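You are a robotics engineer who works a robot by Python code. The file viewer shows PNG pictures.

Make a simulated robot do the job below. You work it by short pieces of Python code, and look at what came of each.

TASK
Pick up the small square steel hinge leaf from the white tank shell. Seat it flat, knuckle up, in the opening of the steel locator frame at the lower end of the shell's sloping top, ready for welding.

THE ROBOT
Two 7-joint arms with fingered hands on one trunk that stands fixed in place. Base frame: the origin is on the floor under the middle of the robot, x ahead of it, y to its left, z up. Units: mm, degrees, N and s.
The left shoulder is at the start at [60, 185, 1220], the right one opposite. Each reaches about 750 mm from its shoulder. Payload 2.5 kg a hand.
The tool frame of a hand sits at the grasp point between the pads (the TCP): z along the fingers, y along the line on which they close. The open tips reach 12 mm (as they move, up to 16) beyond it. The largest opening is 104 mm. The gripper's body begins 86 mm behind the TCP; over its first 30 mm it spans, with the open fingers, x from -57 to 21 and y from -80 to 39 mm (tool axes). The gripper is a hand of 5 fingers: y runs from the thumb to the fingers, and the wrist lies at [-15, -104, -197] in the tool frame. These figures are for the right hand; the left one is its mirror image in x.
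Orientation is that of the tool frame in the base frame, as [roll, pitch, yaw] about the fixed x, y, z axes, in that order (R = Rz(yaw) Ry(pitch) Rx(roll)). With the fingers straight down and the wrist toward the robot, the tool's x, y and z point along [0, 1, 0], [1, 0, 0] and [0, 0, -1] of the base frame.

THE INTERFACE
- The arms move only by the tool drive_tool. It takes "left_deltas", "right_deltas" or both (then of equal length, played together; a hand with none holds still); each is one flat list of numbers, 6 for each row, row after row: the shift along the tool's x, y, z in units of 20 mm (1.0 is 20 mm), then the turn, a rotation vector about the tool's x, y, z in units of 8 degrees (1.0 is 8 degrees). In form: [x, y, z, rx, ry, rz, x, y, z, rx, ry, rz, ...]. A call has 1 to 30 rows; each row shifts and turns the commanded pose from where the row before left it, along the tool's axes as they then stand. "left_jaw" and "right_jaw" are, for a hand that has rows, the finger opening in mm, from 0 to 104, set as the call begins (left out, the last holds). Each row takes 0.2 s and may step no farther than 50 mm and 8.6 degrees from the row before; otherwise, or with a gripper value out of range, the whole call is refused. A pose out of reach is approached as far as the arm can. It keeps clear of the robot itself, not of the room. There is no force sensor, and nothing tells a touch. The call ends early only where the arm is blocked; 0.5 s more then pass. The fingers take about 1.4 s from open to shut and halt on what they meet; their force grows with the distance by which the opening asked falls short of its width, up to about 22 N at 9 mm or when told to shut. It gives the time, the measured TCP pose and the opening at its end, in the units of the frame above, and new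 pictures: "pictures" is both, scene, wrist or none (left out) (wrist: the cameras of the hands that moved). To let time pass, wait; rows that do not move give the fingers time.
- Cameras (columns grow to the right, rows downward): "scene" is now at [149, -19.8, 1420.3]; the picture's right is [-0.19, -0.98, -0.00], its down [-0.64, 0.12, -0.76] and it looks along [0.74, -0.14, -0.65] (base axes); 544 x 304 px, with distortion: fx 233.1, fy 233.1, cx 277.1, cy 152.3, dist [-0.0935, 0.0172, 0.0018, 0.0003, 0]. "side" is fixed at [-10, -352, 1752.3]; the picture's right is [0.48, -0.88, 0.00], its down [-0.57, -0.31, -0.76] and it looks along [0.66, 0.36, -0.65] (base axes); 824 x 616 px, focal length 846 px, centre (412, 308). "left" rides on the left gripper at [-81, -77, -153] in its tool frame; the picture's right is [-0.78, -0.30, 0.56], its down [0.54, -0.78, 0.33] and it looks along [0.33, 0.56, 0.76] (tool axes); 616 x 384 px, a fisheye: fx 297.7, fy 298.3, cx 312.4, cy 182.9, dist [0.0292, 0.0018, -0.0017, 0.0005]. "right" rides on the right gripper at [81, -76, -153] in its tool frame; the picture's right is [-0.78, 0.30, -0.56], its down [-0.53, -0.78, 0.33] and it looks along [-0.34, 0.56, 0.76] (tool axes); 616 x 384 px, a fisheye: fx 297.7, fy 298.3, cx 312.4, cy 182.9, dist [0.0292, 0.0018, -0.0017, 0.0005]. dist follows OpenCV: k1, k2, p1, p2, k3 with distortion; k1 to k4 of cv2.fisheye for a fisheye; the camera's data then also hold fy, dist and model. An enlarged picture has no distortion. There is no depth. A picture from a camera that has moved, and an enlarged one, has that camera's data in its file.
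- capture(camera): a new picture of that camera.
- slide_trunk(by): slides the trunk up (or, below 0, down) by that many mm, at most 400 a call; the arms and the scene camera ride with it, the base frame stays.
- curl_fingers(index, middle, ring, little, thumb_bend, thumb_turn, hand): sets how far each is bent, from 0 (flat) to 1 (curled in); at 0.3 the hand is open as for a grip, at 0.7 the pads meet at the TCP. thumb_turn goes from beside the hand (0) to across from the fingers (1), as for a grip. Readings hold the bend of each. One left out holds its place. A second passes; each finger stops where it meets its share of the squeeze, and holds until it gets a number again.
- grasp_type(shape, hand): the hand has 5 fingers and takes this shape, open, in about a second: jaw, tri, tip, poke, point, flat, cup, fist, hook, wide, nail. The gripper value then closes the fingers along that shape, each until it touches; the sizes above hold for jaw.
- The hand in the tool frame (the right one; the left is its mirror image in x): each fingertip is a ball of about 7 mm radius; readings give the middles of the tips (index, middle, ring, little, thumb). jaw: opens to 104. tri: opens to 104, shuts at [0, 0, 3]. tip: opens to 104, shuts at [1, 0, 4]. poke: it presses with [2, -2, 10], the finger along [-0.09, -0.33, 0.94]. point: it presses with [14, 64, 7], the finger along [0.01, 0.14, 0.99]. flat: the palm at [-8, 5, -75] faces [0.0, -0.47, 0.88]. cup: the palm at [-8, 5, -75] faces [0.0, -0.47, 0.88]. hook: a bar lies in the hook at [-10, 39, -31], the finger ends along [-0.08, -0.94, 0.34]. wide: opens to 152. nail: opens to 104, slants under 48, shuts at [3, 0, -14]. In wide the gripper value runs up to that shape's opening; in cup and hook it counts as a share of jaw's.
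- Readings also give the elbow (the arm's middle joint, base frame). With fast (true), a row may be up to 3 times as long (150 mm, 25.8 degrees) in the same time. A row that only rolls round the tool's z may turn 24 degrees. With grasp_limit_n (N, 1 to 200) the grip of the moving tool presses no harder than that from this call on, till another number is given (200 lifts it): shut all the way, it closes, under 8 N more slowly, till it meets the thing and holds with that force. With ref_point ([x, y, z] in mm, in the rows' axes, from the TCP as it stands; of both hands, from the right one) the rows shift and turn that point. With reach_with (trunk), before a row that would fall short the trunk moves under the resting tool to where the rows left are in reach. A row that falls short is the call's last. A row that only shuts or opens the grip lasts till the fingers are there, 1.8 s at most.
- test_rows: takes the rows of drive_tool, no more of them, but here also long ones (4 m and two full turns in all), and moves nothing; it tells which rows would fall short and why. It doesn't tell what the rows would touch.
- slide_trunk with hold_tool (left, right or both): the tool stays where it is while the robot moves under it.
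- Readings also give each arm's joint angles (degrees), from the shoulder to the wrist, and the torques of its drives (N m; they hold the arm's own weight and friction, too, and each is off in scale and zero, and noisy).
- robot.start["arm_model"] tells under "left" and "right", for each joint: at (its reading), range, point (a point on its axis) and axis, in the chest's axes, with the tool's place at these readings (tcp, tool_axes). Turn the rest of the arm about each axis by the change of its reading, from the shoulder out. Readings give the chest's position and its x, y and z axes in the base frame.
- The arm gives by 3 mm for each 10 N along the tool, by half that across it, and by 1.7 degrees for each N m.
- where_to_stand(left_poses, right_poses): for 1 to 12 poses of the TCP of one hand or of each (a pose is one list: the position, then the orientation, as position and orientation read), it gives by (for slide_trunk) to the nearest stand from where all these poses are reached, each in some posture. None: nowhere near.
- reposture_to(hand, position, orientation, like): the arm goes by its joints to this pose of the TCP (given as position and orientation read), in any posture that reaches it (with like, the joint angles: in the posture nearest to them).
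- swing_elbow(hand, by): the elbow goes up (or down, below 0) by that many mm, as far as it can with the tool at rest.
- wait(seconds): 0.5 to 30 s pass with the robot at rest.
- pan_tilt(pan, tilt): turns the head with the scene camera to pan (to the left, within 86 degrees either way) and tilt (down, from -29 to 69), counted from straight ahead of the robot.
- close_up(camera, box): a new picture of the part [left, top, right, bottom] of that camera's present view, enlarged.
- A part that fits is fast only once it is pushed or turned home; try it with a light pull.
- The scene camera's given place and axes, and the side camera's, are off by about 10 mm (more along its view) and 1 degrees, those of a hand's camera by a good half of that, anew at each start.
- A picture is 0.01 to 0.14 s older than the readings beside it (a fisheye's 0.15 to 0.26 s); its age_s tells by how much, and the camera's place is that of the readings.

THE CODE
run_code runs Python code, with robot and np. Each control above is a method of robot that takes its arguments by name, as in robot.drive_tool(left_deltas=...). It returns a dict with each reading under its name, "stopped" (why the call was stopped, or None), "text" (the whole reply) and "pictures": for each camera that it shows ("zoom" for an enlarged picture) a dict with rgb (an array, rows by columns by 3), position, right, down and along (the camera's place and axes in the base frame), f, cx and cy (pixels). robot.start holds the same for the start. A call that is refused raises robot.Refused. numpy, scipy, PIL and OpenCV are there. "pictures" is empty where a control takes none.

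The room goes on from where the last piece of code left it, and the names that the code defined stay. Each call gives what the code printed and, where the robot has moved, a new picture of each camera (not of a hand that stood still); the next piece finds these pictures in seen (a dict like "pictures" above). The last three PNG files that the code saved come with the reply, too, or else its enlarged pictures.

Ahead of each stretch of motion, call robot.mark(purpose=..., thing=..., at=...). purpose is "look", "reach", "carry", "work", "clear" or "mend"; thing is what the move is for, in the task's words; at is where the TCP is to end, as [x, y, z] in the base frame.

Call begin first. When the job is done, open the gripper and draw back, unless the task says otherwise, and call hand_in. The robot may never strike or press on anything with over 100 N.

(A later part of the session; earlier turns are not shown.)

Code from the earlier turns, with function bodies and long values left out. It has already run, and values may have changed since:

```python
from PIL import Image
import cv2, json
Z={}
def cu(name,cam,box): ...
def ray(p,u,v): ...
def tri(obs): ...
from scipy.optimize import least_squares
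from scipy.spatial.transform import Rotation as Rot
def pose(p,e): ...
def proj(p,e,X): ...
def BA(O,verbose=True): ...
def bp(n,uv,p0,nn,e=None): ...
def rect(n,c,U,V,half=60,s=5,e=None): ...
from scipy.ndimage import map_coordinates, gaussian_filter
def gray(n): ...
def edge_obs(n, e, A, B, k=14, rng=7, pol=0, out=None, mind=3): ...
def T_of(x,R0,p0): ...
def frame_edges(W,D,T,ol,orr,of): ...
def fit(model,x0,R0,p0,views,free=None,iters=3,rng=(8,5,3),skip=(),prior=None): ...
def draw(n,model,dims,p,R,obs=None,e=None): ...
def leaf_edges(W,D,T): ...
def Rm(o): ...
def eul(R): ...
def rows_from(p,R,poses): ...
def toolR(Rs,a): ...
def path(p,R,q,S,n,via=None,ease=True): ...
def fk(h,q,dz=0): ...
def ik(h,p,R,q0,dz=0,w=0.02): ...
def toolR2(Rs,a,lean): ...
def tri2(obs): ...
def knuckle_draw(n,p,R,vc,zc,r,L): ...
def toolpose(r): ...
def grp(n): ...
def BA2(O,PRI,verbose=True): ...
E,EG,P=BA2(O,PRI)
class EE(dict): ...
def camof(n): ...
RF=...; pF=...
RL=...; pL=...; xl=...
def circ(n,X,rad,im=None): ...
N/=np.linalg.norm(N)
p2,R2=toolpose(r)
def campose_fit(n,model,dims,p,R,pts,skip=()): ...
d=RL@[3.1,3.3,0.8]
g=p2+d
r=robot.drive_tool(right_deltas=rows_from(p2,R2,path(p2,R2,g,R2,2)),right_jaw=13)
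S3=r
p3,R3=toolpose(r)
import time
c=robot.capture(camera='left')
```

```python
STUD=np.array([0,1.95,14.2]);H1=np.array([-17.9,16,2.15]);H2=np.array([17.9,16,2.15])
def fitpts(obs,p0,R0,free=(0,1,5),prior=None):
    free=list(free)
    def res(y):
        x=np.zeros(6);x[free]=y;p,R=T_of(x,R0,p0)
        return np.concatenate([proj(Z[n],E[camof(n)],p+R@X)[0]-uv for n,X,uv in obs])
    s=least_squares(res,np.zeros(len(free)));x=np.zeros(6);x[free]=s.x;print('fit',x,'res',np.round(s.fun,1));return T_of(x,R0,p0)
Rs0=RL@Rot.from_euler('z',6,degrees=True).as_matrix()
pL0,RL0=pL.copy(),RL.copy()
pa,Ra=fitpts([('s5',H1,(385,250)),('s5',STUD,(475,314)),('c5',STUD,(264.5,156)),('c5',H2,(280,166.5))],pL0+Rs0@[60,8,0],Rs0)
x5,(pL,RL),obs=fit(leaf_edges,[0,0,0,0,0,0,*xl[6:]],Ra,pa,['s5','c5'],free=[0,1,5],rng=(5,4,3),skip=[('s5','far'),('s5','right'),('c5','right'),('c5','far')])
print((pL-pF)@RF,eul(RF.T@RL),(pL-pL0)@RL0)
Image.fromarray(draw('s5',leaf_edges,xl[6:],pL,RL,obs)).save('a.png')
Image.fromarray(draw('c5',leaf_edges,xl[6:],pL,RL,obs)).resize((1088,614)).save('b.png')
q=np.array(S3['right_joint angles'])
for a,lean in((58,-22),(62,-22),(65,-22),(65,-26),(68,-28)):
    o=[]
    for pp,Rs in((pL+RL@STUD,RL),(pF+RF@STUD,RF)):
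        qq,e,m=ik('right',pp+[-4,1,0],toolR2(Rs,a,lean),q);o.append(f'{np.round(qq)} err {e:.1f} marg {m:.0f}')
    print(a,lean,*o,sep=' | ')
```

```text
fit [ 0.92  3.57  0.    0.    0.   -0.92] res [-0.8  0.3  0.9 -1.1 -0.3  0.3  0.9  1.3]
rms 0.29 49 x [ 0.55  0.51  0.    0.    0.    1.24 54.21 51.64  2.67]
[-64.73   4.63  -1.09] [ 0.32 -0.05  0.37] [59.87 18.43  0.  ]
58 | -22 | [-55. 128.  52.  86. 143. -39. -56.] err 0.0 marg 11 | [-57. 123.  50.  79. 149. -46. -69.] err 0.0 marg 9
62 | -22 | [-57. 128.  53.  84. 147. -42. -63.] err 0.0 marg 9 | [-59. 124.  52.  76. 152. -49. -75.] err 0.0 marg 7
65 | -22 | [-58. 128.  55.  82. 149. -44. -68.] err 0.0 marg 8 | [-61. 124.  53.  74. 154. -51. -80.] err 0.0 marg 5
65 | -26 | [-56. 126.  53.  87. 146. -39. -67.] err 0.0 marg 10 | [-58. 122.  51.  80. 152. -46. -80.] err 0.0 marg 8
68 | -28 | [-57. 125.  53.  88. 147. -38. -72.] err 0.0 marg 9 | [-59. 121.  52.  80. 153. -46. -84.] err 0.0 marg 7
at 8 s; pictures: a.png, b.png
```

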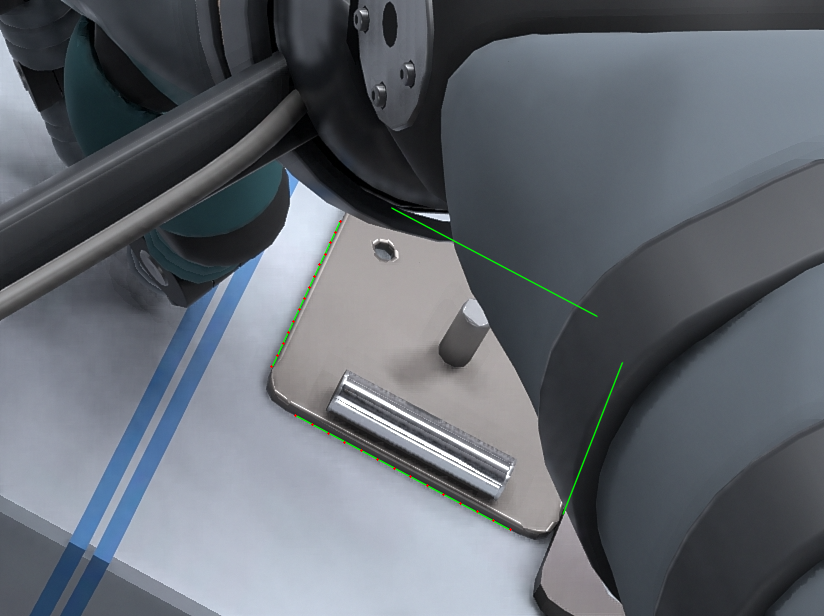

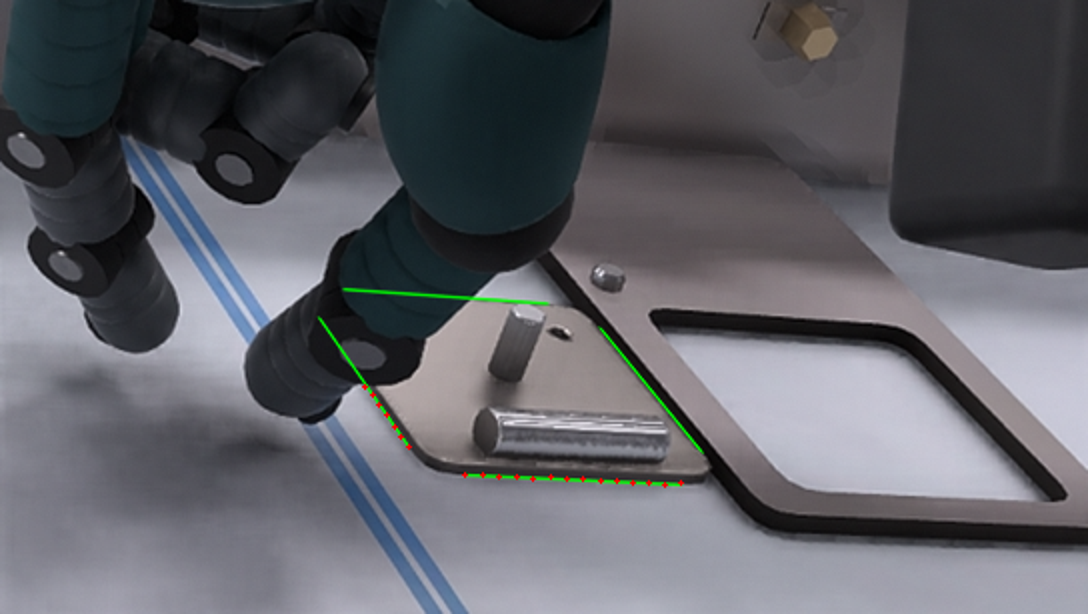

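```python
o1,Rc1=pose(Z['r1'],E[camof('r1')])
midc=Rc1.T@((P['idx1']+P['thb1'])/2-o1)
def vis_mid(n,e=None):
    o,R=pose(Z[n],E['r'] if e is None else e);return o+R@midc
m3=vis_mid('r5');print((m3-pL)@RL)
off=R3.T@(m3-p3);print(off)
Rg=toolR2(RL,65,-24)
tcp_of=lambda m,R:m-R@off
hov=tcp_of(pL+RL@[0,1.95,24],Rg)
def bez(pts,t):
    pts=[np.array(p,float) for p in pts]
    while len(pts)>1:pts=[(1-t)*a+t*b for a,b in zip(pts,pts[1:])]
    return pts[0]
def arc(p,R,q,S,n,h1,h2):
    rv=Rot.from_matrix(R.T@S).as_rotvec();out=[]
    for i in range(1,n+1):
        t=i/n;out.append((bez([p,p+h1*N,q+h2*N,q],t),R@Rot.from_rotvec(rv*(3*t*t-2*t**3)).as_matrix()))
    return out
ps=arc(p3,R3,hov,Rg,8,32,20)
for q_,S_ in ps:print((q_+S_@off-pL)@RL)
gr=hov-13*N;pl=gr+RF@[64.7,-4.6,0]
t=robot.test_rows(right_deltas=rows_from(p3,R3,ps+[(gr,Rg),(gr+15*N,Rg),((gr+pl)/2+15*N,Rg),(pl+15*N,Rg),(pl,Rg),(pl+40*N,Rg)]));print(t['text'])
if 'every row is in reach' in t['text']:
    robot.mark(purpose="mend",thing="steel hinge leaf",at=[float(v) for v in gr])
    r=robot.drive_tool(right_deltas=rows_from(p3,R3,ps),right_jaw=19);S6=r
    p6,R6=toolpose(r);print(r['stopped'],p6,(p6-hov)@RL,r['right_orientation'],eul(Rg),r['right_fingertips'],r['right_opening'],r['right_joint angles'])
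    cu('r6','right',[245,185,365,305]);cu('c6','scene',[285,112,355,160]);cu('l6','left',[470,75,570,155])
    print((vis_mid('r6')-pL)@RL)
```

```text
[-59.79  -8.2   11.12]
[ 0.46 -1.32  5.57]
[-57.21  -7.74  21.68]
[-50.43  -6.57  29.44]
[-40.85  -4.93  34.53]
[-29.87  -3.07  37.06]
[-18.89  -1.21  37.15]
[-9.33  0.4  34.92]
[-2.56  1.53 30.5 ]
[-0.    1.95 24.  ]
every row is in reach
right fingertips at the last pose, as now bent (base frame): [[549.0, -236.0, 1135.0], [536.0, -262.0, 1181.0], [547.0, -272.0, 1193.0], [554.0, -278.0, 1201.0], [541.0, -261.0, 1129.0]]
None [ 541.1 -178.2 1129. ] [ 0.41 -0.29 -1.47] [165.7, 14.3, 156.3] [165.91  14.27 156.37] [[0.6, 15.0, 4.2], [-9.0, -3.8, -47.0], [-25.6, -7.4, -56.0], [-36.0, -8.2, -62.7], [0.3, -18.0, 3.7]] 19.8 [-61.9, 124.8, 64.3, 84.1, 138.9, -46.0, -61.8]
r6 (616, 616, 3) {'position': array([ 397.4, -239.1, 1233.4]), 'right': array([ 0.61, -0.1 ,  0.79]), 'down': array([ 0.32, -0.87, -0.37]), 'along': array([ 0.72,  0.47, -0.5 ]), 'f': 1427.3, 'cx': 346.7, 'cy': -10.4, 'age_s': 0.198}
c6 (307, 544, 3) {'position': array([ 150.2,  -19.3, 1419.5]), 'right': array([-0.19, -0.98, -0.  ]), 'down': array([-0.64,  0.12, -0.76]), 'along': array([ 0.74, -0.14, -0.65]), 'f': 1471.2, 'cx': -2.4, 'cy': 258.5, 'age_s': 0.023}
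l6 (616, 616, 3) {'position': array([ 363.5,  -32.8, 1459.8]), 'right': array([-0.3 , -0.77, -0.56]), 'down': array([-0.78,  0.54, -0.33]), 'along': array([ 0.55,  0.34, -0.76]), 'f': 997.0, 'cx': -579.7, 'cy': 608.9, 'age_s': 0.239}
[ 1.93  2.1  24.53]
at 10 s; pictures: scene, right, side, r6.png, c6.png, l6.png
```

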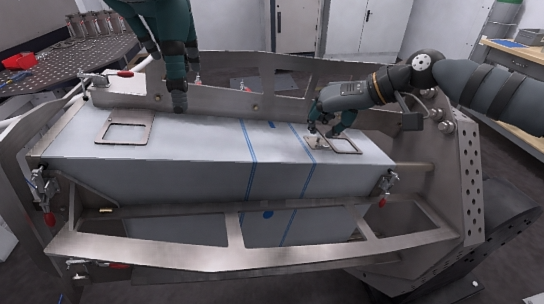

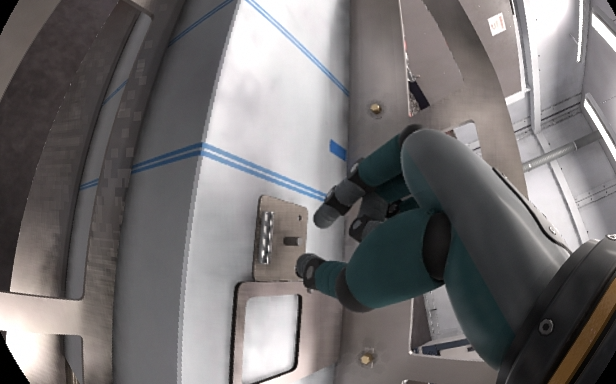

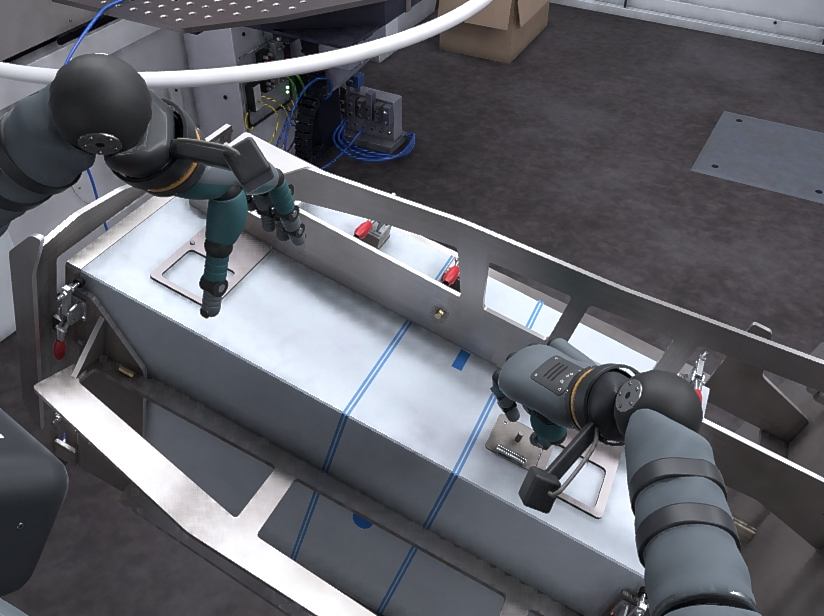

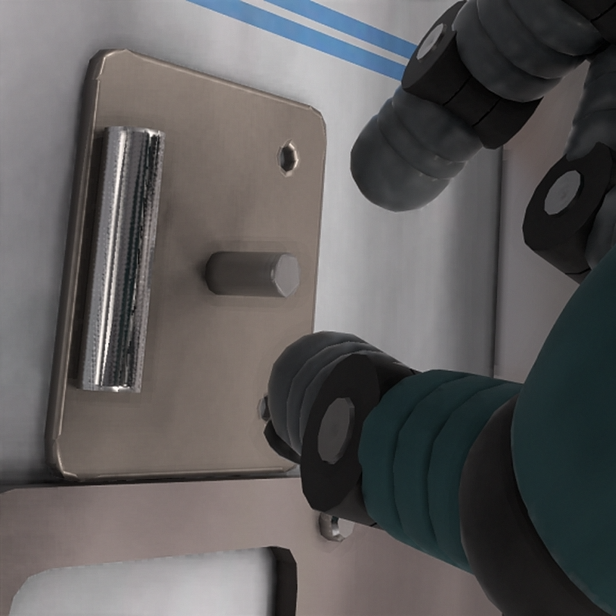

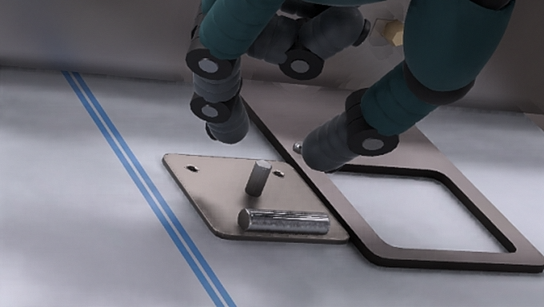

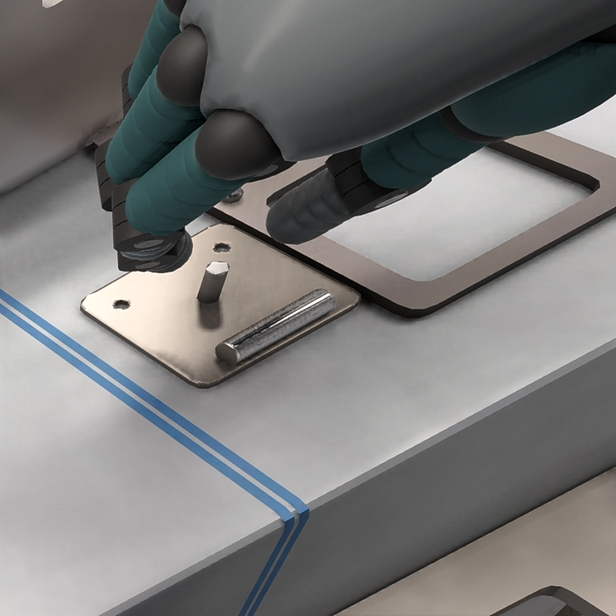

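```python
cu('s6','side',[470,385,590,475])
def pnp(n,pts,edges=(),p=None,R=None,sig=(1,1,1,.15,.15,.15)):
    e0=E[n[0]];e=e0.copy();M=leaf_edges(*xl[6:])
    for it,rng in enumerate((0,4,3)):
        obs=[]
        if rng:
            for k in edges:
                A,B,out,pol=M[k]
                for t,q,nr in edge_obs(n,e,p+R@A,p+R@B,rng=rng,pol=pol,out=R@np.array(out,float)):obs.append((p+R@(np.array(A)*(1-t)+np.array(B)*t),q,nr))
        def res(e_):
            r=[np.concatenate([proj(Z[n],e_,X)[0]-uv for X,uv in pts]),(e_-e0)/sig]
            if obs:r.append(.4*((proj(Z[n],e_,np.array([o[0] for o in obs]))-np.array([o[1] for o in obs]))*np.array([o[2] for o in obs])).sum(1))
            return np.concatenate(r)
        s=least_squares(res,e,loss='soft_l1');e=s.x
    print(n,'de',e-e0,'res',np.round(s.fun[:2*len(pts)],1));EG[grp(n)]=e;return e
W_=lambda X:pL+RL@X
pnp('r6',[(W_(STUD),(286,275)),(W_(H1),(288,158))],('near','far'),pL,RL)
pnp('c6',[(W_(STUD),(263.5,163)),(W_(H1),(191,168.5)),(W_(H2),(279,173))],('near','left'),pL,RL)
pnp('l6',[(W_(STUD),(217,267)),(W_(H1),(121,304)),(W_(H2),(221,247))],('near','left'),pL,RL)
def sil(n,c,rad,a0,a1,rng=6):
    g=gray(n);out=[]
    for a in np.radians(np.linspace(a0,a1,14)):
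        d=np.array([np.cos(a),np.sin(a)]);s=np.arange(rad-rng,rad+rng,.25)
        pr=map_coordinates(g,[c[1]+s*d[1],c[0]+s*d[0]],order=1);gr=np.gradient(pr);i=np.argmax(gr)
        if 0<i<len(s)-1:out.append(np.array(c)+s[i]*d)
    return out
def sphere(obs,X0,r0=7):
    rays=[]
    for n,qs in obs.items():
        o,R=pose(Z[n],E[camof(n)])
        for q in qs:
            d=R@[(q[0]-Z[n]['cx'])/Z[n]['f'],(q[1]-Z[n]['cy'])/Z[n]['f'],1];rays.append((o,d/np.linalg.norm(d)))
    s=least_squares(lambda x:np.array([np.linalg.norm(np.cross(x[:3]-o,d))-x[3] for o,d in rays]),np.r_[X0,r0],loss='soft_l1',f_scale=.2)
    return s.x[:3],s.x[3],np.sqrt(np.mean(s.fun**2))
oi={'r6':sil('r6',(397,165),46,70,220),'c6':sil('c6',(228,123),21,10,130,4)}
ot={'r6':sil('r6',(320,384),51,170,290),'c6':sil('c6',(324,150),22,70,220,4),'l6':sil('l6',(291,220),25,80,200,5)}
m6=vis_mid('r6',E[camof('r6')]);print('mid by hand cam',(m6-pL)@RL)
Xi,ri,e_=sphere(oi,m6+16*Rg[:,1]);print('index',(Xi-pL)@RL,ri,e_)
Xt,rt,e_=sphere(ot,m6-16*Rg[:,1]);print('thumb',(Xt-pL)@RL,rt,e_)
print('mid',((Xi+Xt)/2-pL)@RL)
ft=np.array(S6['right_fingertips']);print('readings',(p6+R6@ft[0]-pL)@RL,(p6+R6@ft[4]-pL)@RL)
Image.fromarray(np.hstack([circ(n,Xt,rt,circ(n,Xi,ri)) for n in['r6','l6','s6']])).save('a.png')
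Image.fromarray(circ('c6',Xt,rt,circ('c6',Xi,ri))).resize((1088,614)).save('b.png')
```

```text
s6 (616, 824, 3) {'position': array([ -10. , -352. , 1752.3]), 'right': array([ 0.48, -0.88,  0.  ]), 'down': array([-0.57, -0.31, -0.76]), 'along': array([ 0.66,  0.36, -0.65]), 'f': 5791.9, 'cx': -395.6, 'cy': -527.0, 'age_s': 0.039}
r6 de [ 0.74 -2.88 -1.01  0.04  0.13  0.05] res [ 0.8 -0.1 -0.7  0. ]
c6 de [ 0.11  0.02  0.09 -0.01  0.01  0.03] res [ 0.1  0.2  0.8 -0.7 -0.8  0.5]
l6 de [ 0.2   0.01 -0.01  0.01  0.02  0.02] res [ 0.6  0.5  0.2 -0.5 -0.3  0.1]
mid by hand cam [-0.81  1.24 26.28]
index [-17.57   6.95  28.15] 8.295452155939392 0.7213689905781054
thumb [17.1  -6.57 28.9 ] 9.86665815670369 0.6505623555141087
mid [-0.24  0.19 28.52]
readings [-14.68   7.95  23.78] [15.26 -5.92 24.24]
at 10 s; pictures: s6.png, b.png
```

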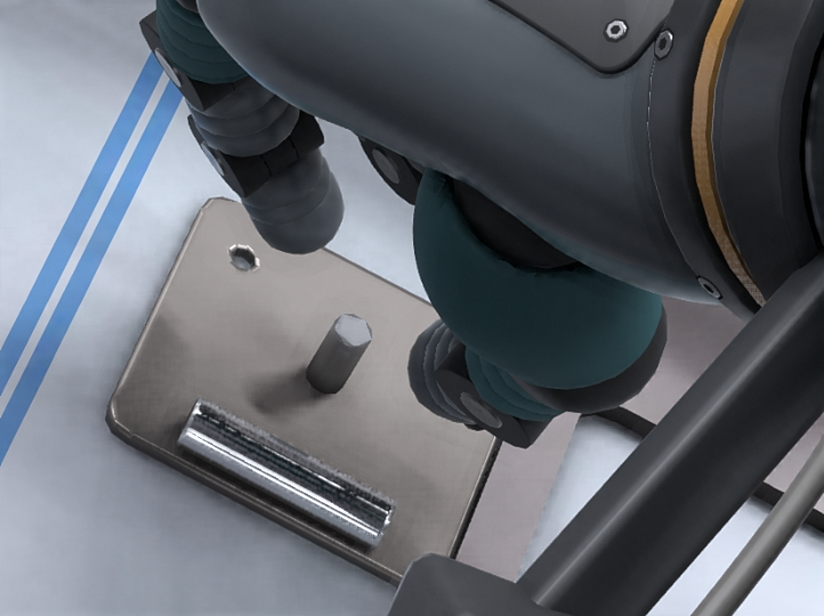

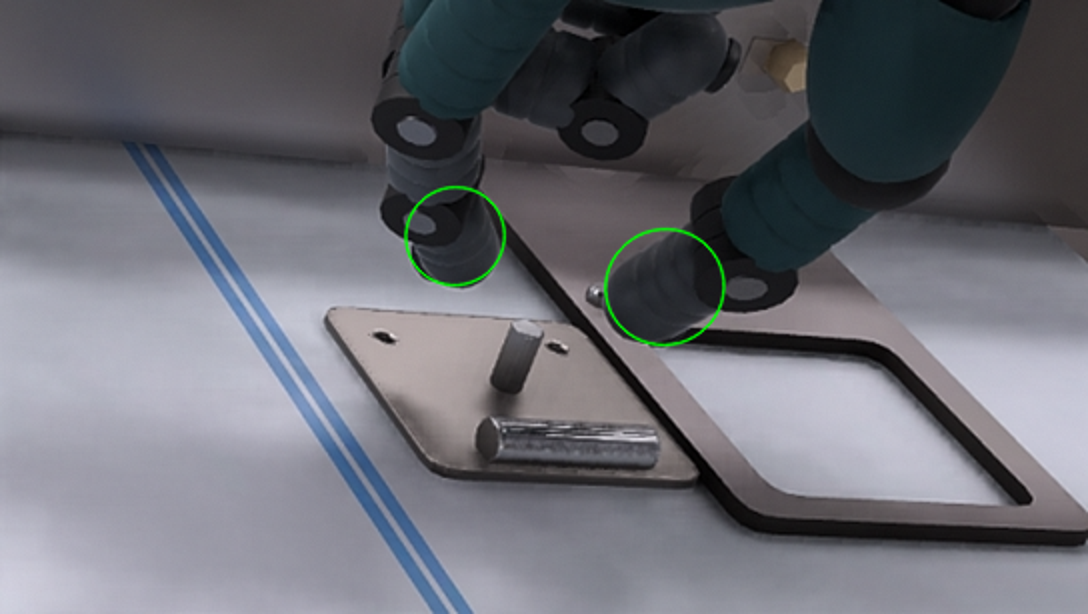

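```python
r=robot.wait(seconds=0.5);S7=r;p7,R7=toolpose(r)
print(p7,(p7-p6)@RL,r['right_orientation'],r['right_fingertips'],r['right_opening'])
cu('r7','right',[245,185,365,305]);cu('c7','scene',[285,112,355,160]);cu('l7','left',[470,75,570,155]);cu('s7','side',[470,385,590,475])
def blend(a,b):
    A=cv2.cvtColor(Z[a]['rgb'],cv2.COLOR_RGB2GRAY);B=cv2.cvtColor(Z[b]['rgb'],cv2.COLOR_RGB2GRAY);return np.dstack([A,B,B])
import os
for f in['r7','c7','l7','s7']:os.remove(f+'.png')
Image.fromarray(np.hstack([blend('r6','r7'),blend('l6','l7'),blend('s6','s7')])).save('a.png')
```

```text
[ 541.1 -178.3 1129.2] [ 0.04 -0.02  0.22] [165.7, 14.3, 156.3] [[0.6, 15.0, 4.2], [-9.0, -3.8, -47.0], [-25.6, -7.4, -56.0], [-36.0, -8.2, -62.7], [0.3, -18.0, 3.7]] 19.8
r7 (616, 616, 3) {'position': array([ 397.3, -239. , 1233.7]), 'right': array([ 0.61, -0.1 ,  0.79]), 'down': array([ 0.32, -0.87, -0.36]), 'along': array([ 0.72,  0.47, -0.5 ]), 'f': 1427.3, 'cx': 346.7, 'cy': -10.4, 'age_s': 0.206}
c7 (307, 544, 3) {'position': array([ 150.1,  -19.3, 1419.5]), 'right': array([-0.19, -0.98, -0.  ]), 'down': array([-0.64,  0.12, -0.76]), 'along': array([ 0.74, -0.14, -0.65]), 'f': 1471.2, 'cx': -2.4, 'cy': 258.5, 'age_s': 0.031}
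l7 (616, 616, 3) {'position': array([ 363.6,  -32.8, 1459.8]), 'right': array([-0.3 , -0.77, -0.56]), 'down': array([-0.78,  0.54, -0.33]), 'along': array([ 0.55,  0.34, -0.76]), 'f': 997.0, 'cx': -579.7, 'cy': 608.9, 'age_s': 0.248}
s7 (616, 824, 3) {'position': array([ -10. , -352. , 1752.3]), 'right': array([ 0.48, -0.88,  0.  ]), 'down': array([-0.57, -0.31, -0.76]), 'along': array([ 0.66,  0.36, -0.65]), 'f': 5791.9, 'cx': -395.6, 'cy': -527.0, 'age_s': 0.047}
at 11 s; pictures: scene, side
```

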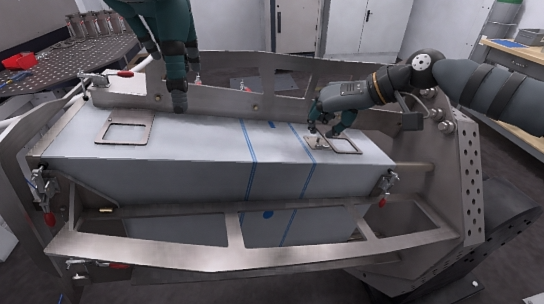

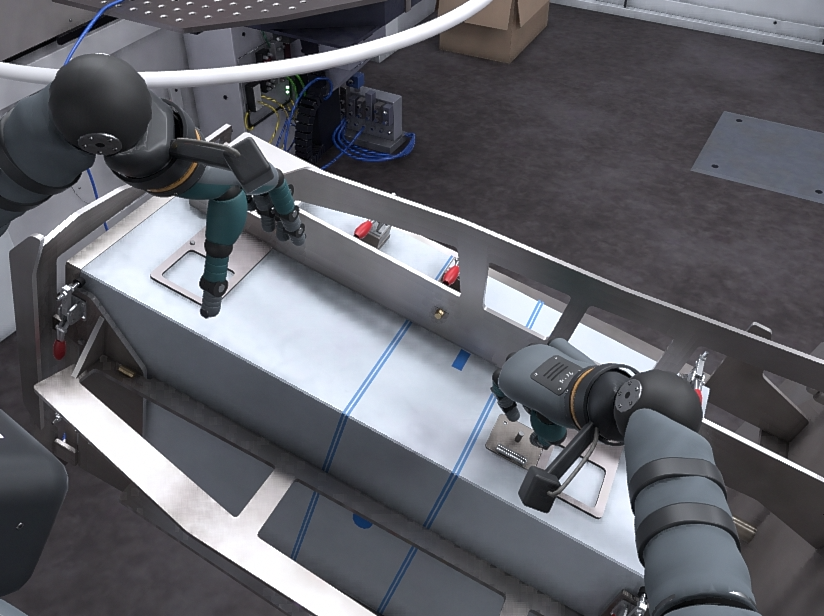

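View /workdir/runs/start0/a.png

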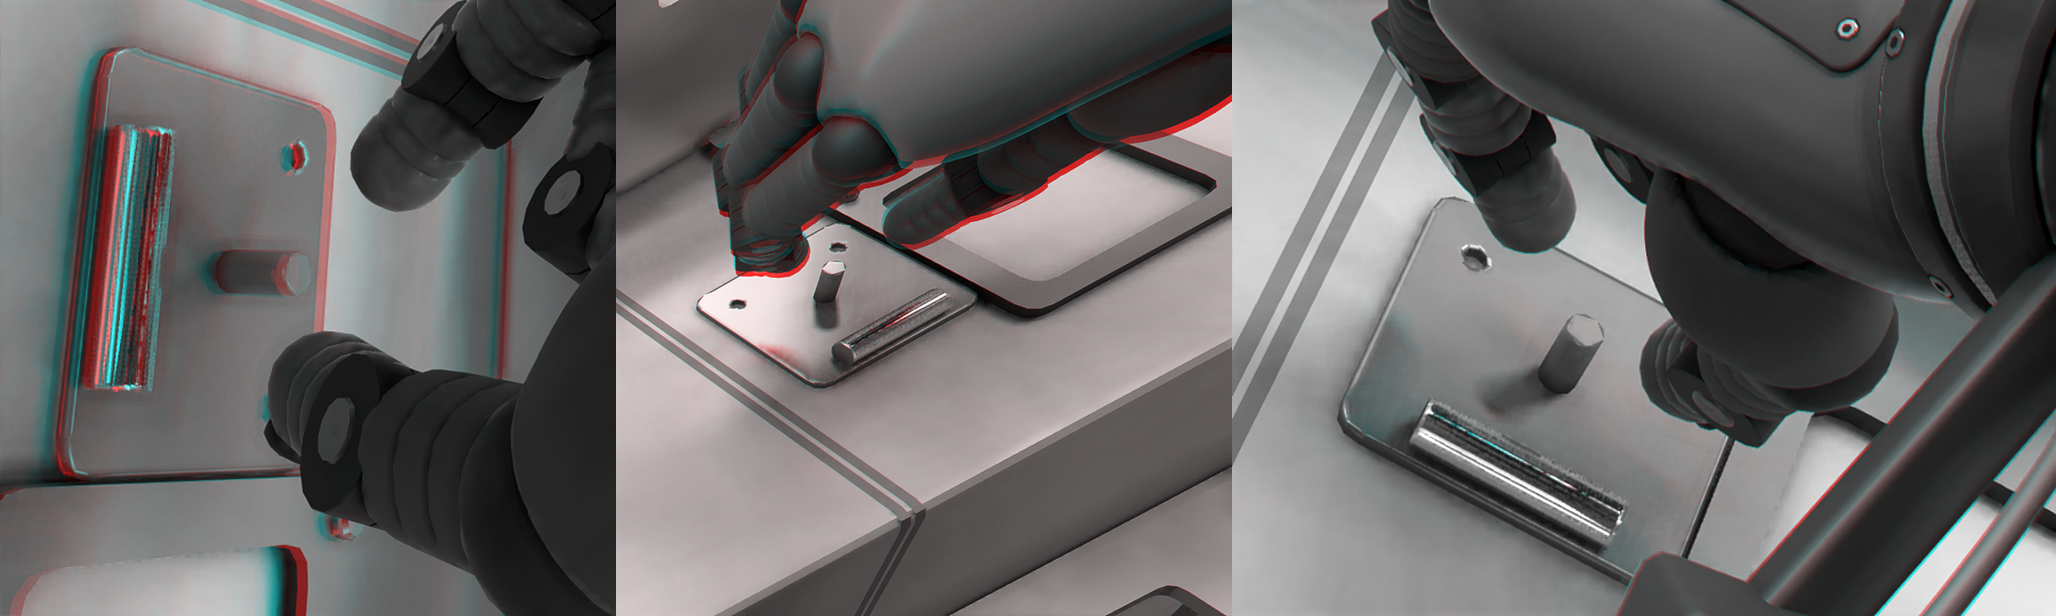

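```python
pnp('r7',[(W_(STUD),(296,272.5)),(W_(H1),(297,156))],('near','far'),pL,RL,sig=(2,2,2,.2,.2,.2))
pnp('c7',[(W_(STUD),(263.5,163)),(W_(H1),(191,168.5)),(W_(H2),(279,173))],('near','left'),pL,RL)
pnp('l7',[(W_(STUD),(217,267)),(W_(H1),(121,304)),(W_(H2),(221,247))],('near','left'),pL,RL)
print(proj(Z['s7'],E['s'],np.array([W_(STUD),W_(H1)])))
oi={'r7':sil('r7',(397,165),46,70,220),'c7':sil('c7',(228,123),21,10,130,4),'s7':sil('s7',(299,208),45,-10,120)}
ot={'r7':sil('r7',(320,384),51,170,290),'c7':sil('c7',(324,150),22,70,220,4),'l7':sil('l7',(291,225),25,80,200,5),'s7':sil('s7',(458,368),50,120,235)}
m7=vis_mid('r7',E[camof('r7')]);print('mid by hand cam',(m7-pL)@RL)
Xi,ri,e_=sphere(oi,m7+16*Rg[:,1]);print('index',(Xi-pL)@RL,ri,e_)
Xt,rt,e_=sphere(ot,m7-16*Rg[:,1]);print('thumb',(Xt-pL)@RL,rt,e_)
print('mid',((Xi+Xt)/2-pL)@RL)
ft=np.array(S7['right_fingertips']);print('readings',(p7+R7@ft[0]-pL)@RL,(p7+R7@ft[4]-pL)@RL)
def dots(n):
    im=circ(n,Xt,rt,circ(n,Xi,ri))
    for q in oi.get(n,[])+ot.get(n,[]):cv2.circle(im,tuple(np.round(q).astype(int)),1,(255,0,0),-1)
    return im
Image.fromarray(np.hstack([dots(n) for n in['r7','l7','s7']])).save('a2.png')
Image.fromarray(dots('c7')).resize((1088,614)).save('b2.png')
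```

```text
r7 de [-0.27 -2.71 -1.56  0.02 -0.01  0.1 ] res [ 1.  -0.1 -0.3  0.1]
c7 de [ 0.1   0.01  0.08 -0.01  0.01  0.03] res [ 0.1  0.2  0.8 -0.7 -0.8  0.5]
l7 de [ 0.1   0.14 -0.09  0.01  0.02  0.02] res [ 0.8  0.3  0.4 -0.7 -0.2 -0.2]
[[353.79 330.21]
 [244.12 257.95]]
mid by hand cam [-0.37 -0.06 25.61]
index [-15.59   7.49  25.77] 6.5997241594991705 0.1433877575526246
thumb [14.82 -6.56 26.46] 7.475912952430622 0.3836045649335953
mid [-0.38  0.46 26.11]
readings [-14.64   7.93  24.  ] [15.3  -5.94 24.46]
at 11 s; pictures: b2.png
```

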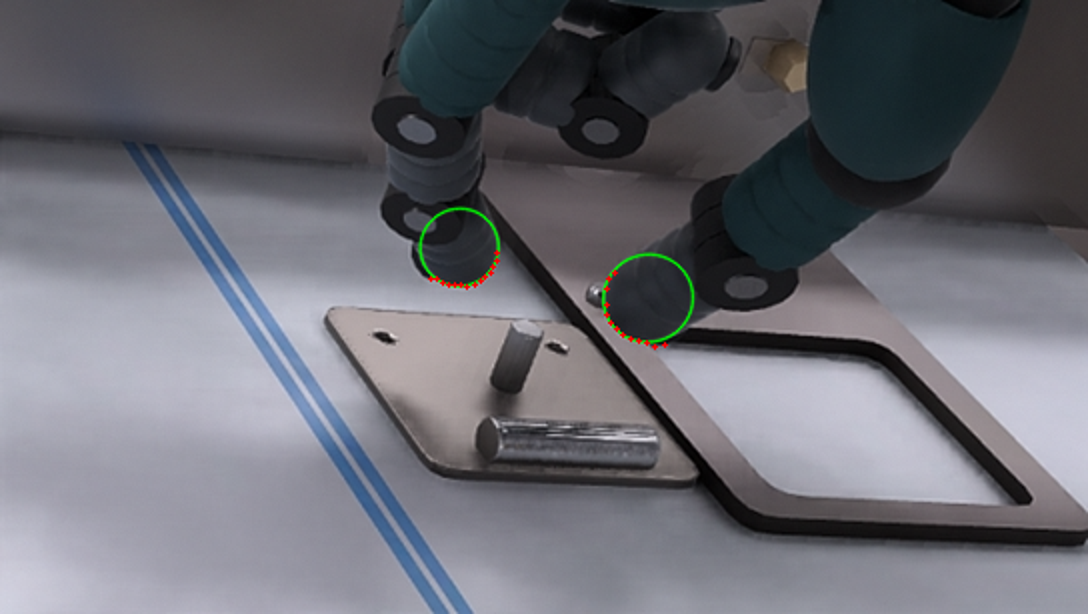

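```python
o7,Rc7=pose(Z['r7'],E[camof('r7')]);TIPC=[Rc7.T@(X-o7) for X in(Xi,Xt)]
d=RL@[0.7,1.4,-14.5]
g=p7+d
robot.mark(purpose="reach",thing="steel hinge leaf",at=[float(v) for v in g])
r=robot.drive_tool(right_deltas=rows_from(p7,R7,path(p7,R7,g,R7,4,via=g+7*N)+[(g,R7)]*2));S8=r
p8,R8=toolpose(r);print(r['stopped'],p8,(p8-p7)@RL,r['right_orientation'],r['right_fingertips'],r['right_opening'])
cu('r8','right',[255,185,375,305]);cu('c8','scene',[285,112,355,160]);cu('l8','left',[470,75,570,155]);cu('s8','side',[470,385,590,475])
print((Z['r8']['position']-Z['r7']['position'])@RL)
os.remove('c8.png');os.remove('l8.png');os.remove('s8.png');os.remove('r8.png')
Image.fromarray(np.hstack([Z[n]['rgb'] for n in['r8','l8','s8']])).save('m8.png')
Image.fromarray(Z['c8']['rgb']).resize((1088,614),Image.LANCZOS).save('n8.png')
```

```text
None [ 541.9 -176.9 1114.7] [  2.8    1.57 -14.23] [165.7, 14.3, 156.8] [[0.6, 15.0, 4.2], [-9.0, -3.8, -47.0], [-25.6, -7.4, -56.0], [-36.0, -8.2, -62.7], [-1.9, -17.7, 2.9]] 19.7
r8 (616, 616, 3) {'position': array([ 397.4, -236.8, 1220.4]), 'right': array([ 0.61, -0.1 ,  0.78]), 'down': array([ 0.33, -0.87, -0.37]), 'along': array([ 0.72,  0.48, -0.5 ]), 'f': 1430.3, 'cx': 294.1, 'cy': -10.4, 'age_s': 0.191}
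c8 (307, 544, 3) {'position': array([ 150.1,  -19.4, 1421.1]), 'right': array([-0.19, -0.98, -0.  ]), 'down': array([-0.64,  0.12, -0.76]), 'along': array([ 0.74, -0.14, -0.65]), 'f': 1471.2, 'cx': -2.4, 'cy': 258.5, 'age_s': 0.027}
l8 (616, 616, 3) {'position': array([ 363.5,  -32.8, 1459.8]), 'right': array([-0.3 , -0.77, -0.56]), 'down': array([-0.78,  0.54, -0.33]), 'along': array([ 0.55,  0.34, -0.76]), 'f': 997.0, 'cx': -579.7, 'cy': 608.9, 'age_s': 0.232}
s8 (616, 824, 3) {'position': array([ -10. , -352. , 1752.3]), 'right': array([ 0.48, -0.88,  0.  ]), 'down': array([-0.57, -0.31, -0.76]), 'along': array([ 0.66,  0.36, -0.65]), 'f': 5791.9, 'cx': -395.6, 'cy': -527.0, 'age_s': 0.029}
[  1.64   0.91 -13.35]
at 15 s; pictures: scene, right, side, n8.png
```

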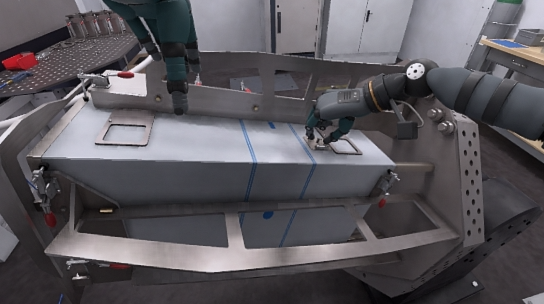

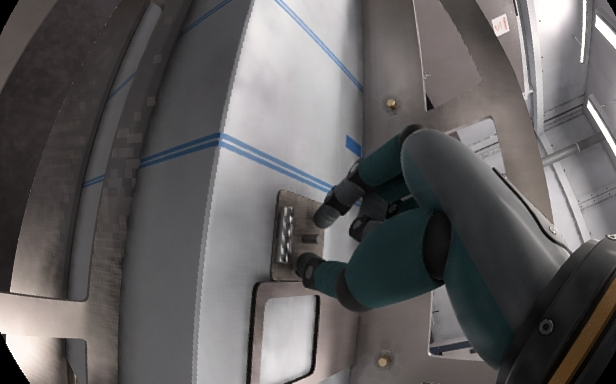

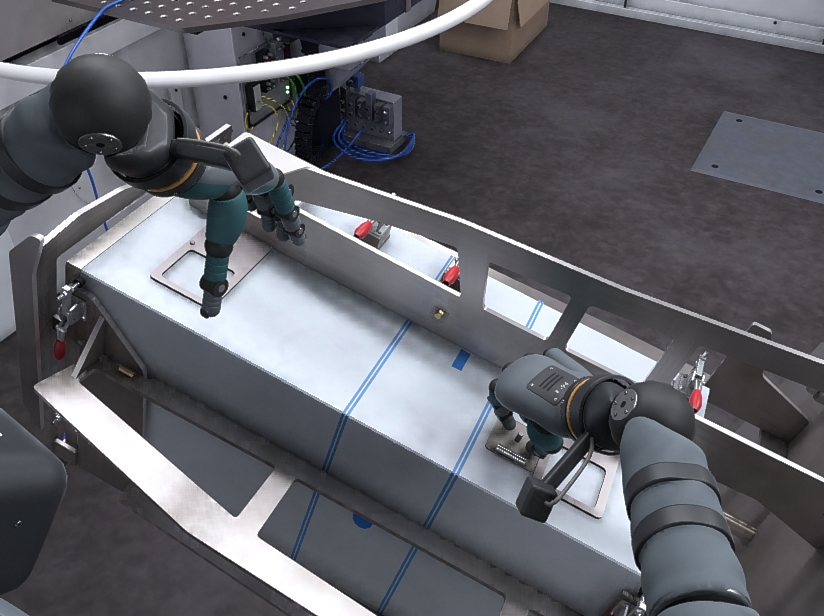

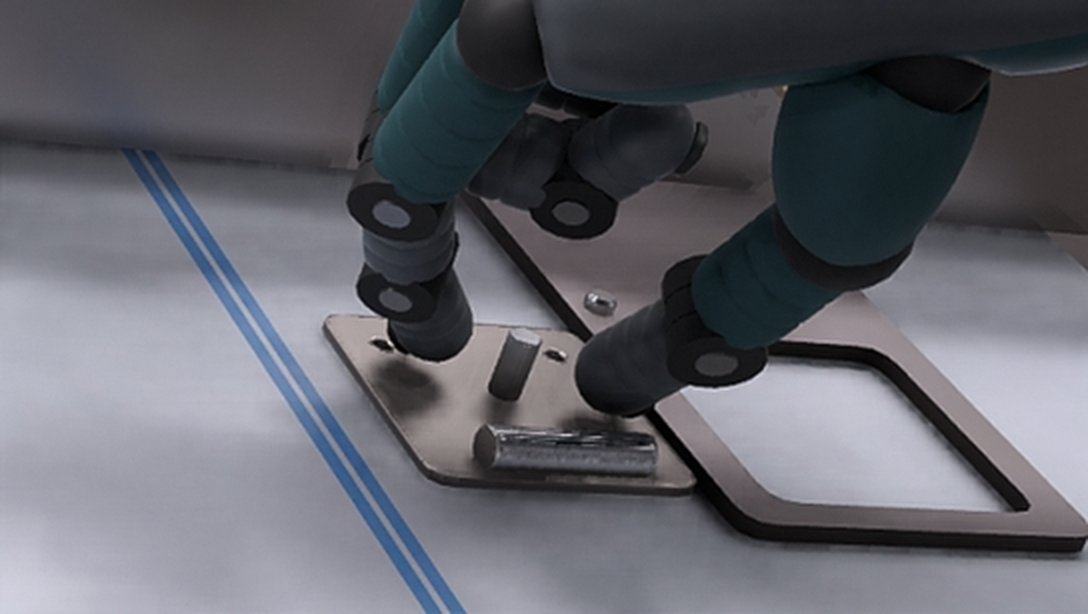

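View /workdir/runs/start0/m8.png

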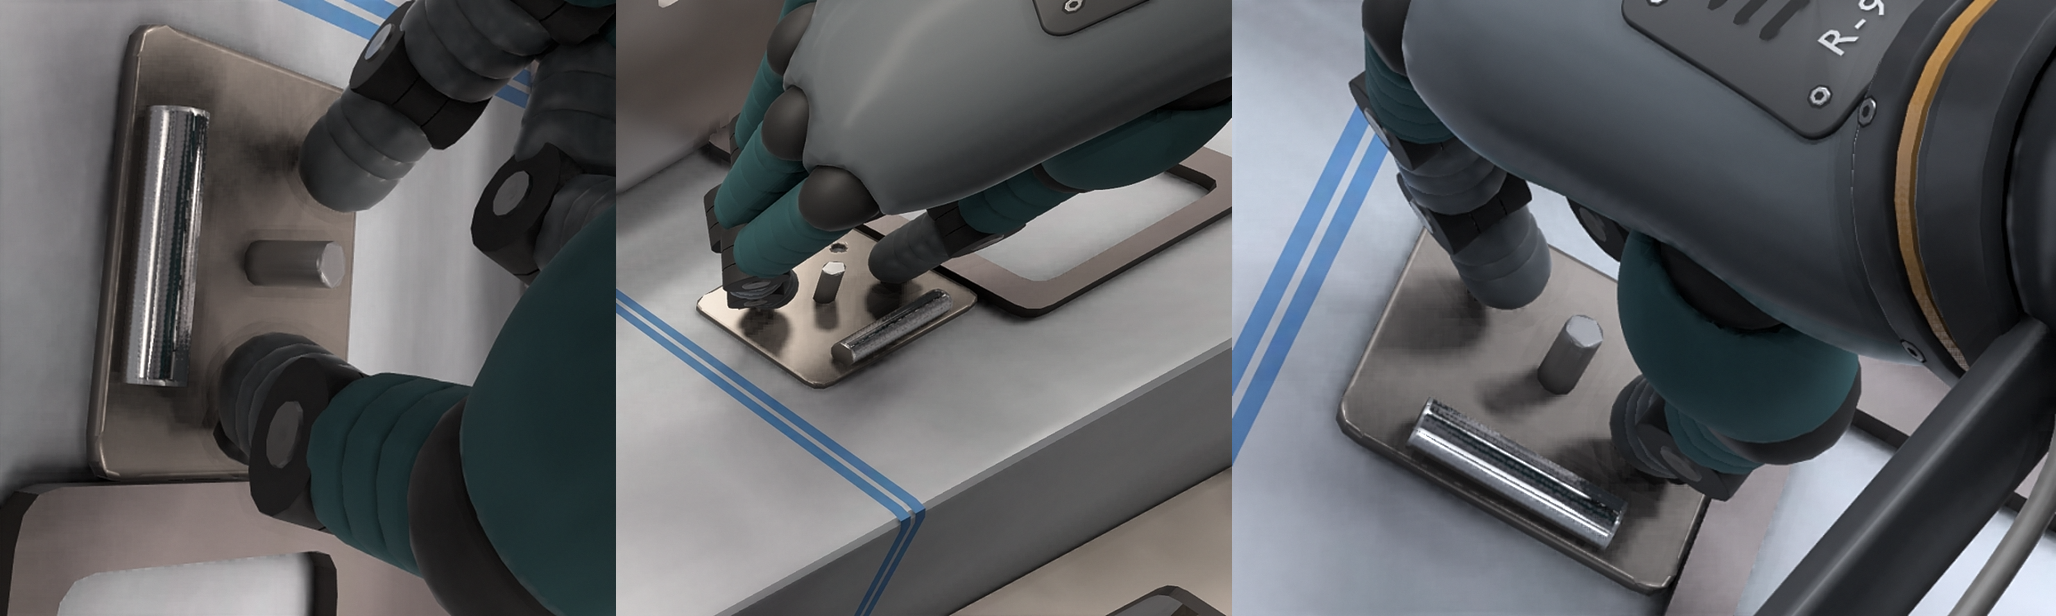

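```python
pnp('r8',[(W_(STUD),(333,264)),(W_(np.array([-27.1+1.3,-25.8+1.3,2.3])),(137,33))][:1],('near','far','left'),pL,RL,sig=(2,2,2,.1,.1,.1))
pnp('c8',[(W_(STUD),(262.5,167)),(W_(H2),(277.5,177.5)),(P['bolt'],(300,149))],('near','left'),pL,RL)
pnp('l8',[(W_(STUD),(217,267)),(W_(H2),(221,247))],('near','left'),pL,RL)
o8,Rc8=pose(Z['r8'],E[camof('r8')]);print('by hand cam',[(o8+Rc8@t-pL)@RL for t in TIPC])
oi={'r8':sil('r8',(346,165),46,70,200),'c8':sil('c8',(216,160),20,-10,120,4),'s8':sil('s8',(274,264),45,-10,110)}
ot={'r8':sil('r8',(270,386),51,190,290),'c8':sil('c8',(309,186),22,90,220,4),'l8':sil('l8',(277,260),25,80,200,5),'s8':sil('s8',(428,420),50,150,235)}
Xi,ri,e_=sphere(oi,o8+Rc8@TIPC[0]);print('index',(Xi-pL)@RL,ri,e_)
Xt,rt,e_=sphere(ot,o8+Rc8@TIPC[1]);print('thumb',(Xt-pL)@RL,rt,e_)
print('mid',((Xi+Xt)/2-pL)@RL)
print(S7['right_joint torques'],S8['right_joint torques'],S7['right_joint angles'],S8['right_joint angles'],S7['chest position'],S8['chest position'],S8['clock'],S8['right_bend'],S7['right_bend'])
Image.fromarray(np.hstack([dots(n) for n in['r8','l8','s8']])).save('a3.png')
```

```text
r8 de [-0.67 -0.99  0.18 -0.01  0.03 -0.01] res [-0.  -1.3]
c8 de [ 0.07  0.07 -0.05  0.01  0.02  0.  ] res [ 0.2  0.3 -0.2 -0.1  0.1 -0.4]
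l8 de [ 0.23 -0.01  0.01 -0.    0.02 -0.  ] res [ 0.7  0.5 -0.2  0. ]
by hand cam [array([-14.07,   9.34,  10.41]), array([16.47, -4.42, 11.18])]
index [-13.87   9.09  10.84] 6.428221648584171 0.15693826251431453
thumb [15.61 -5.38 12.34] 7.394813054926413 0.45111974528113025
mid [ 0.87  1.85 11.59]
[9.8, 2.5, 5.63, -1.28, 0.47, 0.69, 0.03] [8.58, 2.83, 5.47, -1.35, 0.44, 0.45, 0.04] [-61.8, 124.8, 64.3, 84.1, 138.9, -46.0, -61.7] [-62.3, 125.3, 61.4, 84.7, 141.4, -43.4, -64.8] [4.7, -0.0, 1219.2] [5.0, -0.6, 1221.6] 12.2 [0.62, 0.93, 0.95, 0.96, 0.63, 1.0] [0.62, 0.93, 0.95, 0.96, 0.63, 1.0]
at 15 s; pictures: none, as the robot has not moved
```

View /workdir/runs/start0/a3.png

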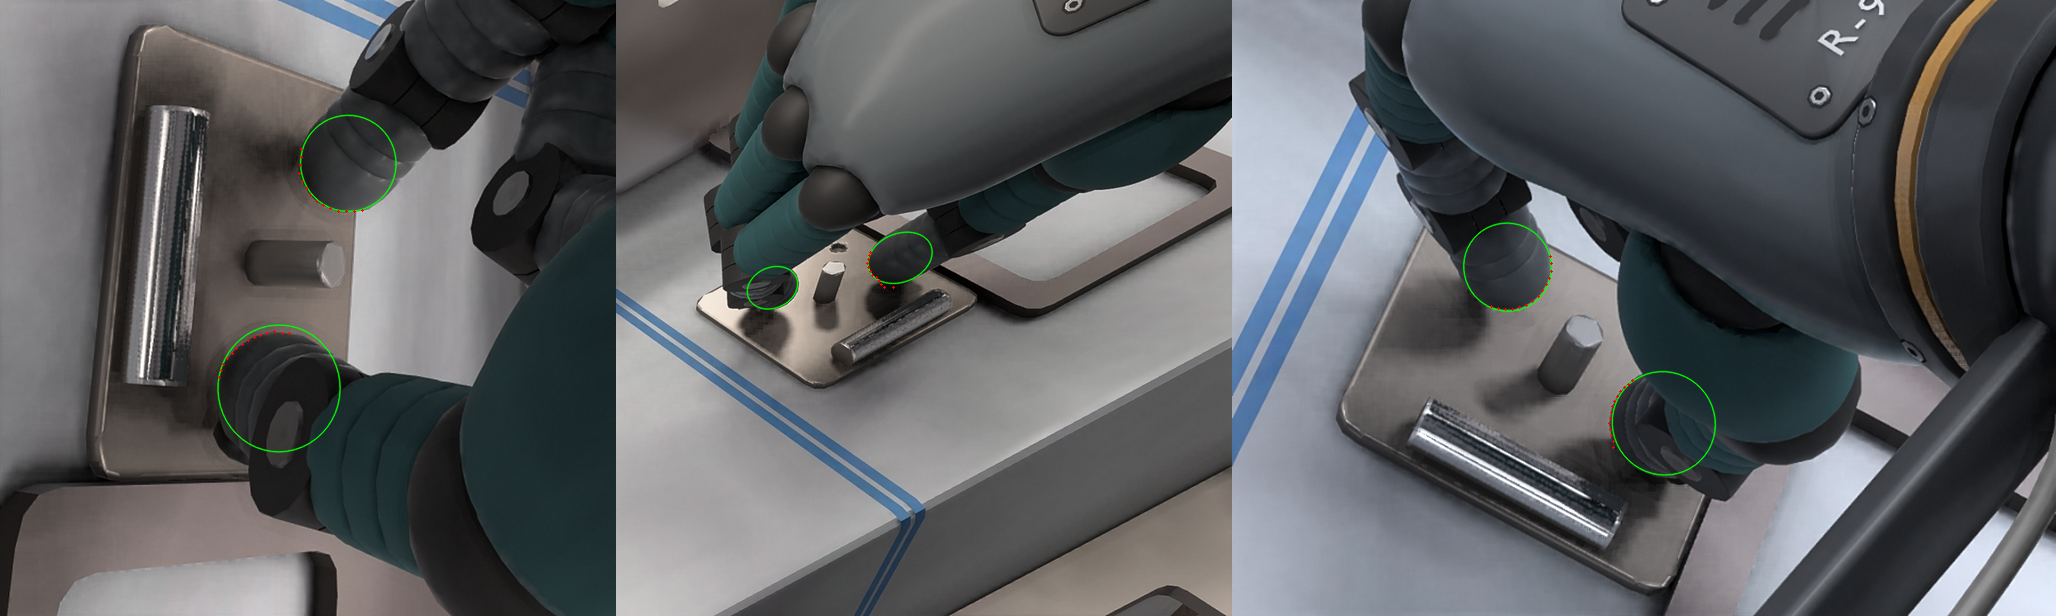

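```python
def shots(k,rb=[255,185,375,305],cb=[285,112,355,160],lb=[470,75,570,155],sb=[470,385,590,475]):
    for c,cam,b in(('r','right',rb),('c','scene',cb),('l','left',lb),('s','side',sb)):
        Z[f'{c}{k}']=robot.close_up(camera=cam,box=b)['pictures']['zoom']
    Image.fromarray(np.hstack([Z[f'r{k}']['rgb'],Z[f'l{k}']['rgb']])).save(f'rl{k}.png')
    Image.fromarray(Z[f's{k}']['rgb']).save(f'side{k}.png')
    Image.fromarray(Z[f'c{k}']['rgb']).resize((1088,614),Image.LANCZOS).save(f'scene{k}.png')
robot.mark(purpose="reach",thing="steel hinge leaf",at=[float(v) for v in p8])
r=robot.drive_tool(right_deltas=[0]*18,right_jaw=0,grasp_limit_n=5);S9=r
p9,R9=toolpose(r);print(r['clock'],r['stopped'],p9,(p9-p8)@RL,r['right_orientation'],r['right_fingertips'],r['right_opening'],r['right_bend'])
shots(9)
```

```text
17.0 None [ 541.5 -176.7 1115.4] [-0.43 -0.4   0.59] [165.7, 14.3, 156.8] [[1.2, 7.0, 4.5], [-9.0, -3.8, -51.1], [-25.5, -6.7, -59.6], [-36.0, -8.6, -65.4], [0.3, -9.0, 2.4]] 0.0 [0.67, 0.96, 0.98, 0.99, 0.7, 1.0]
at 19 s; pictures: scene, right, side, rl9.png, side9.png, scene9.png
```

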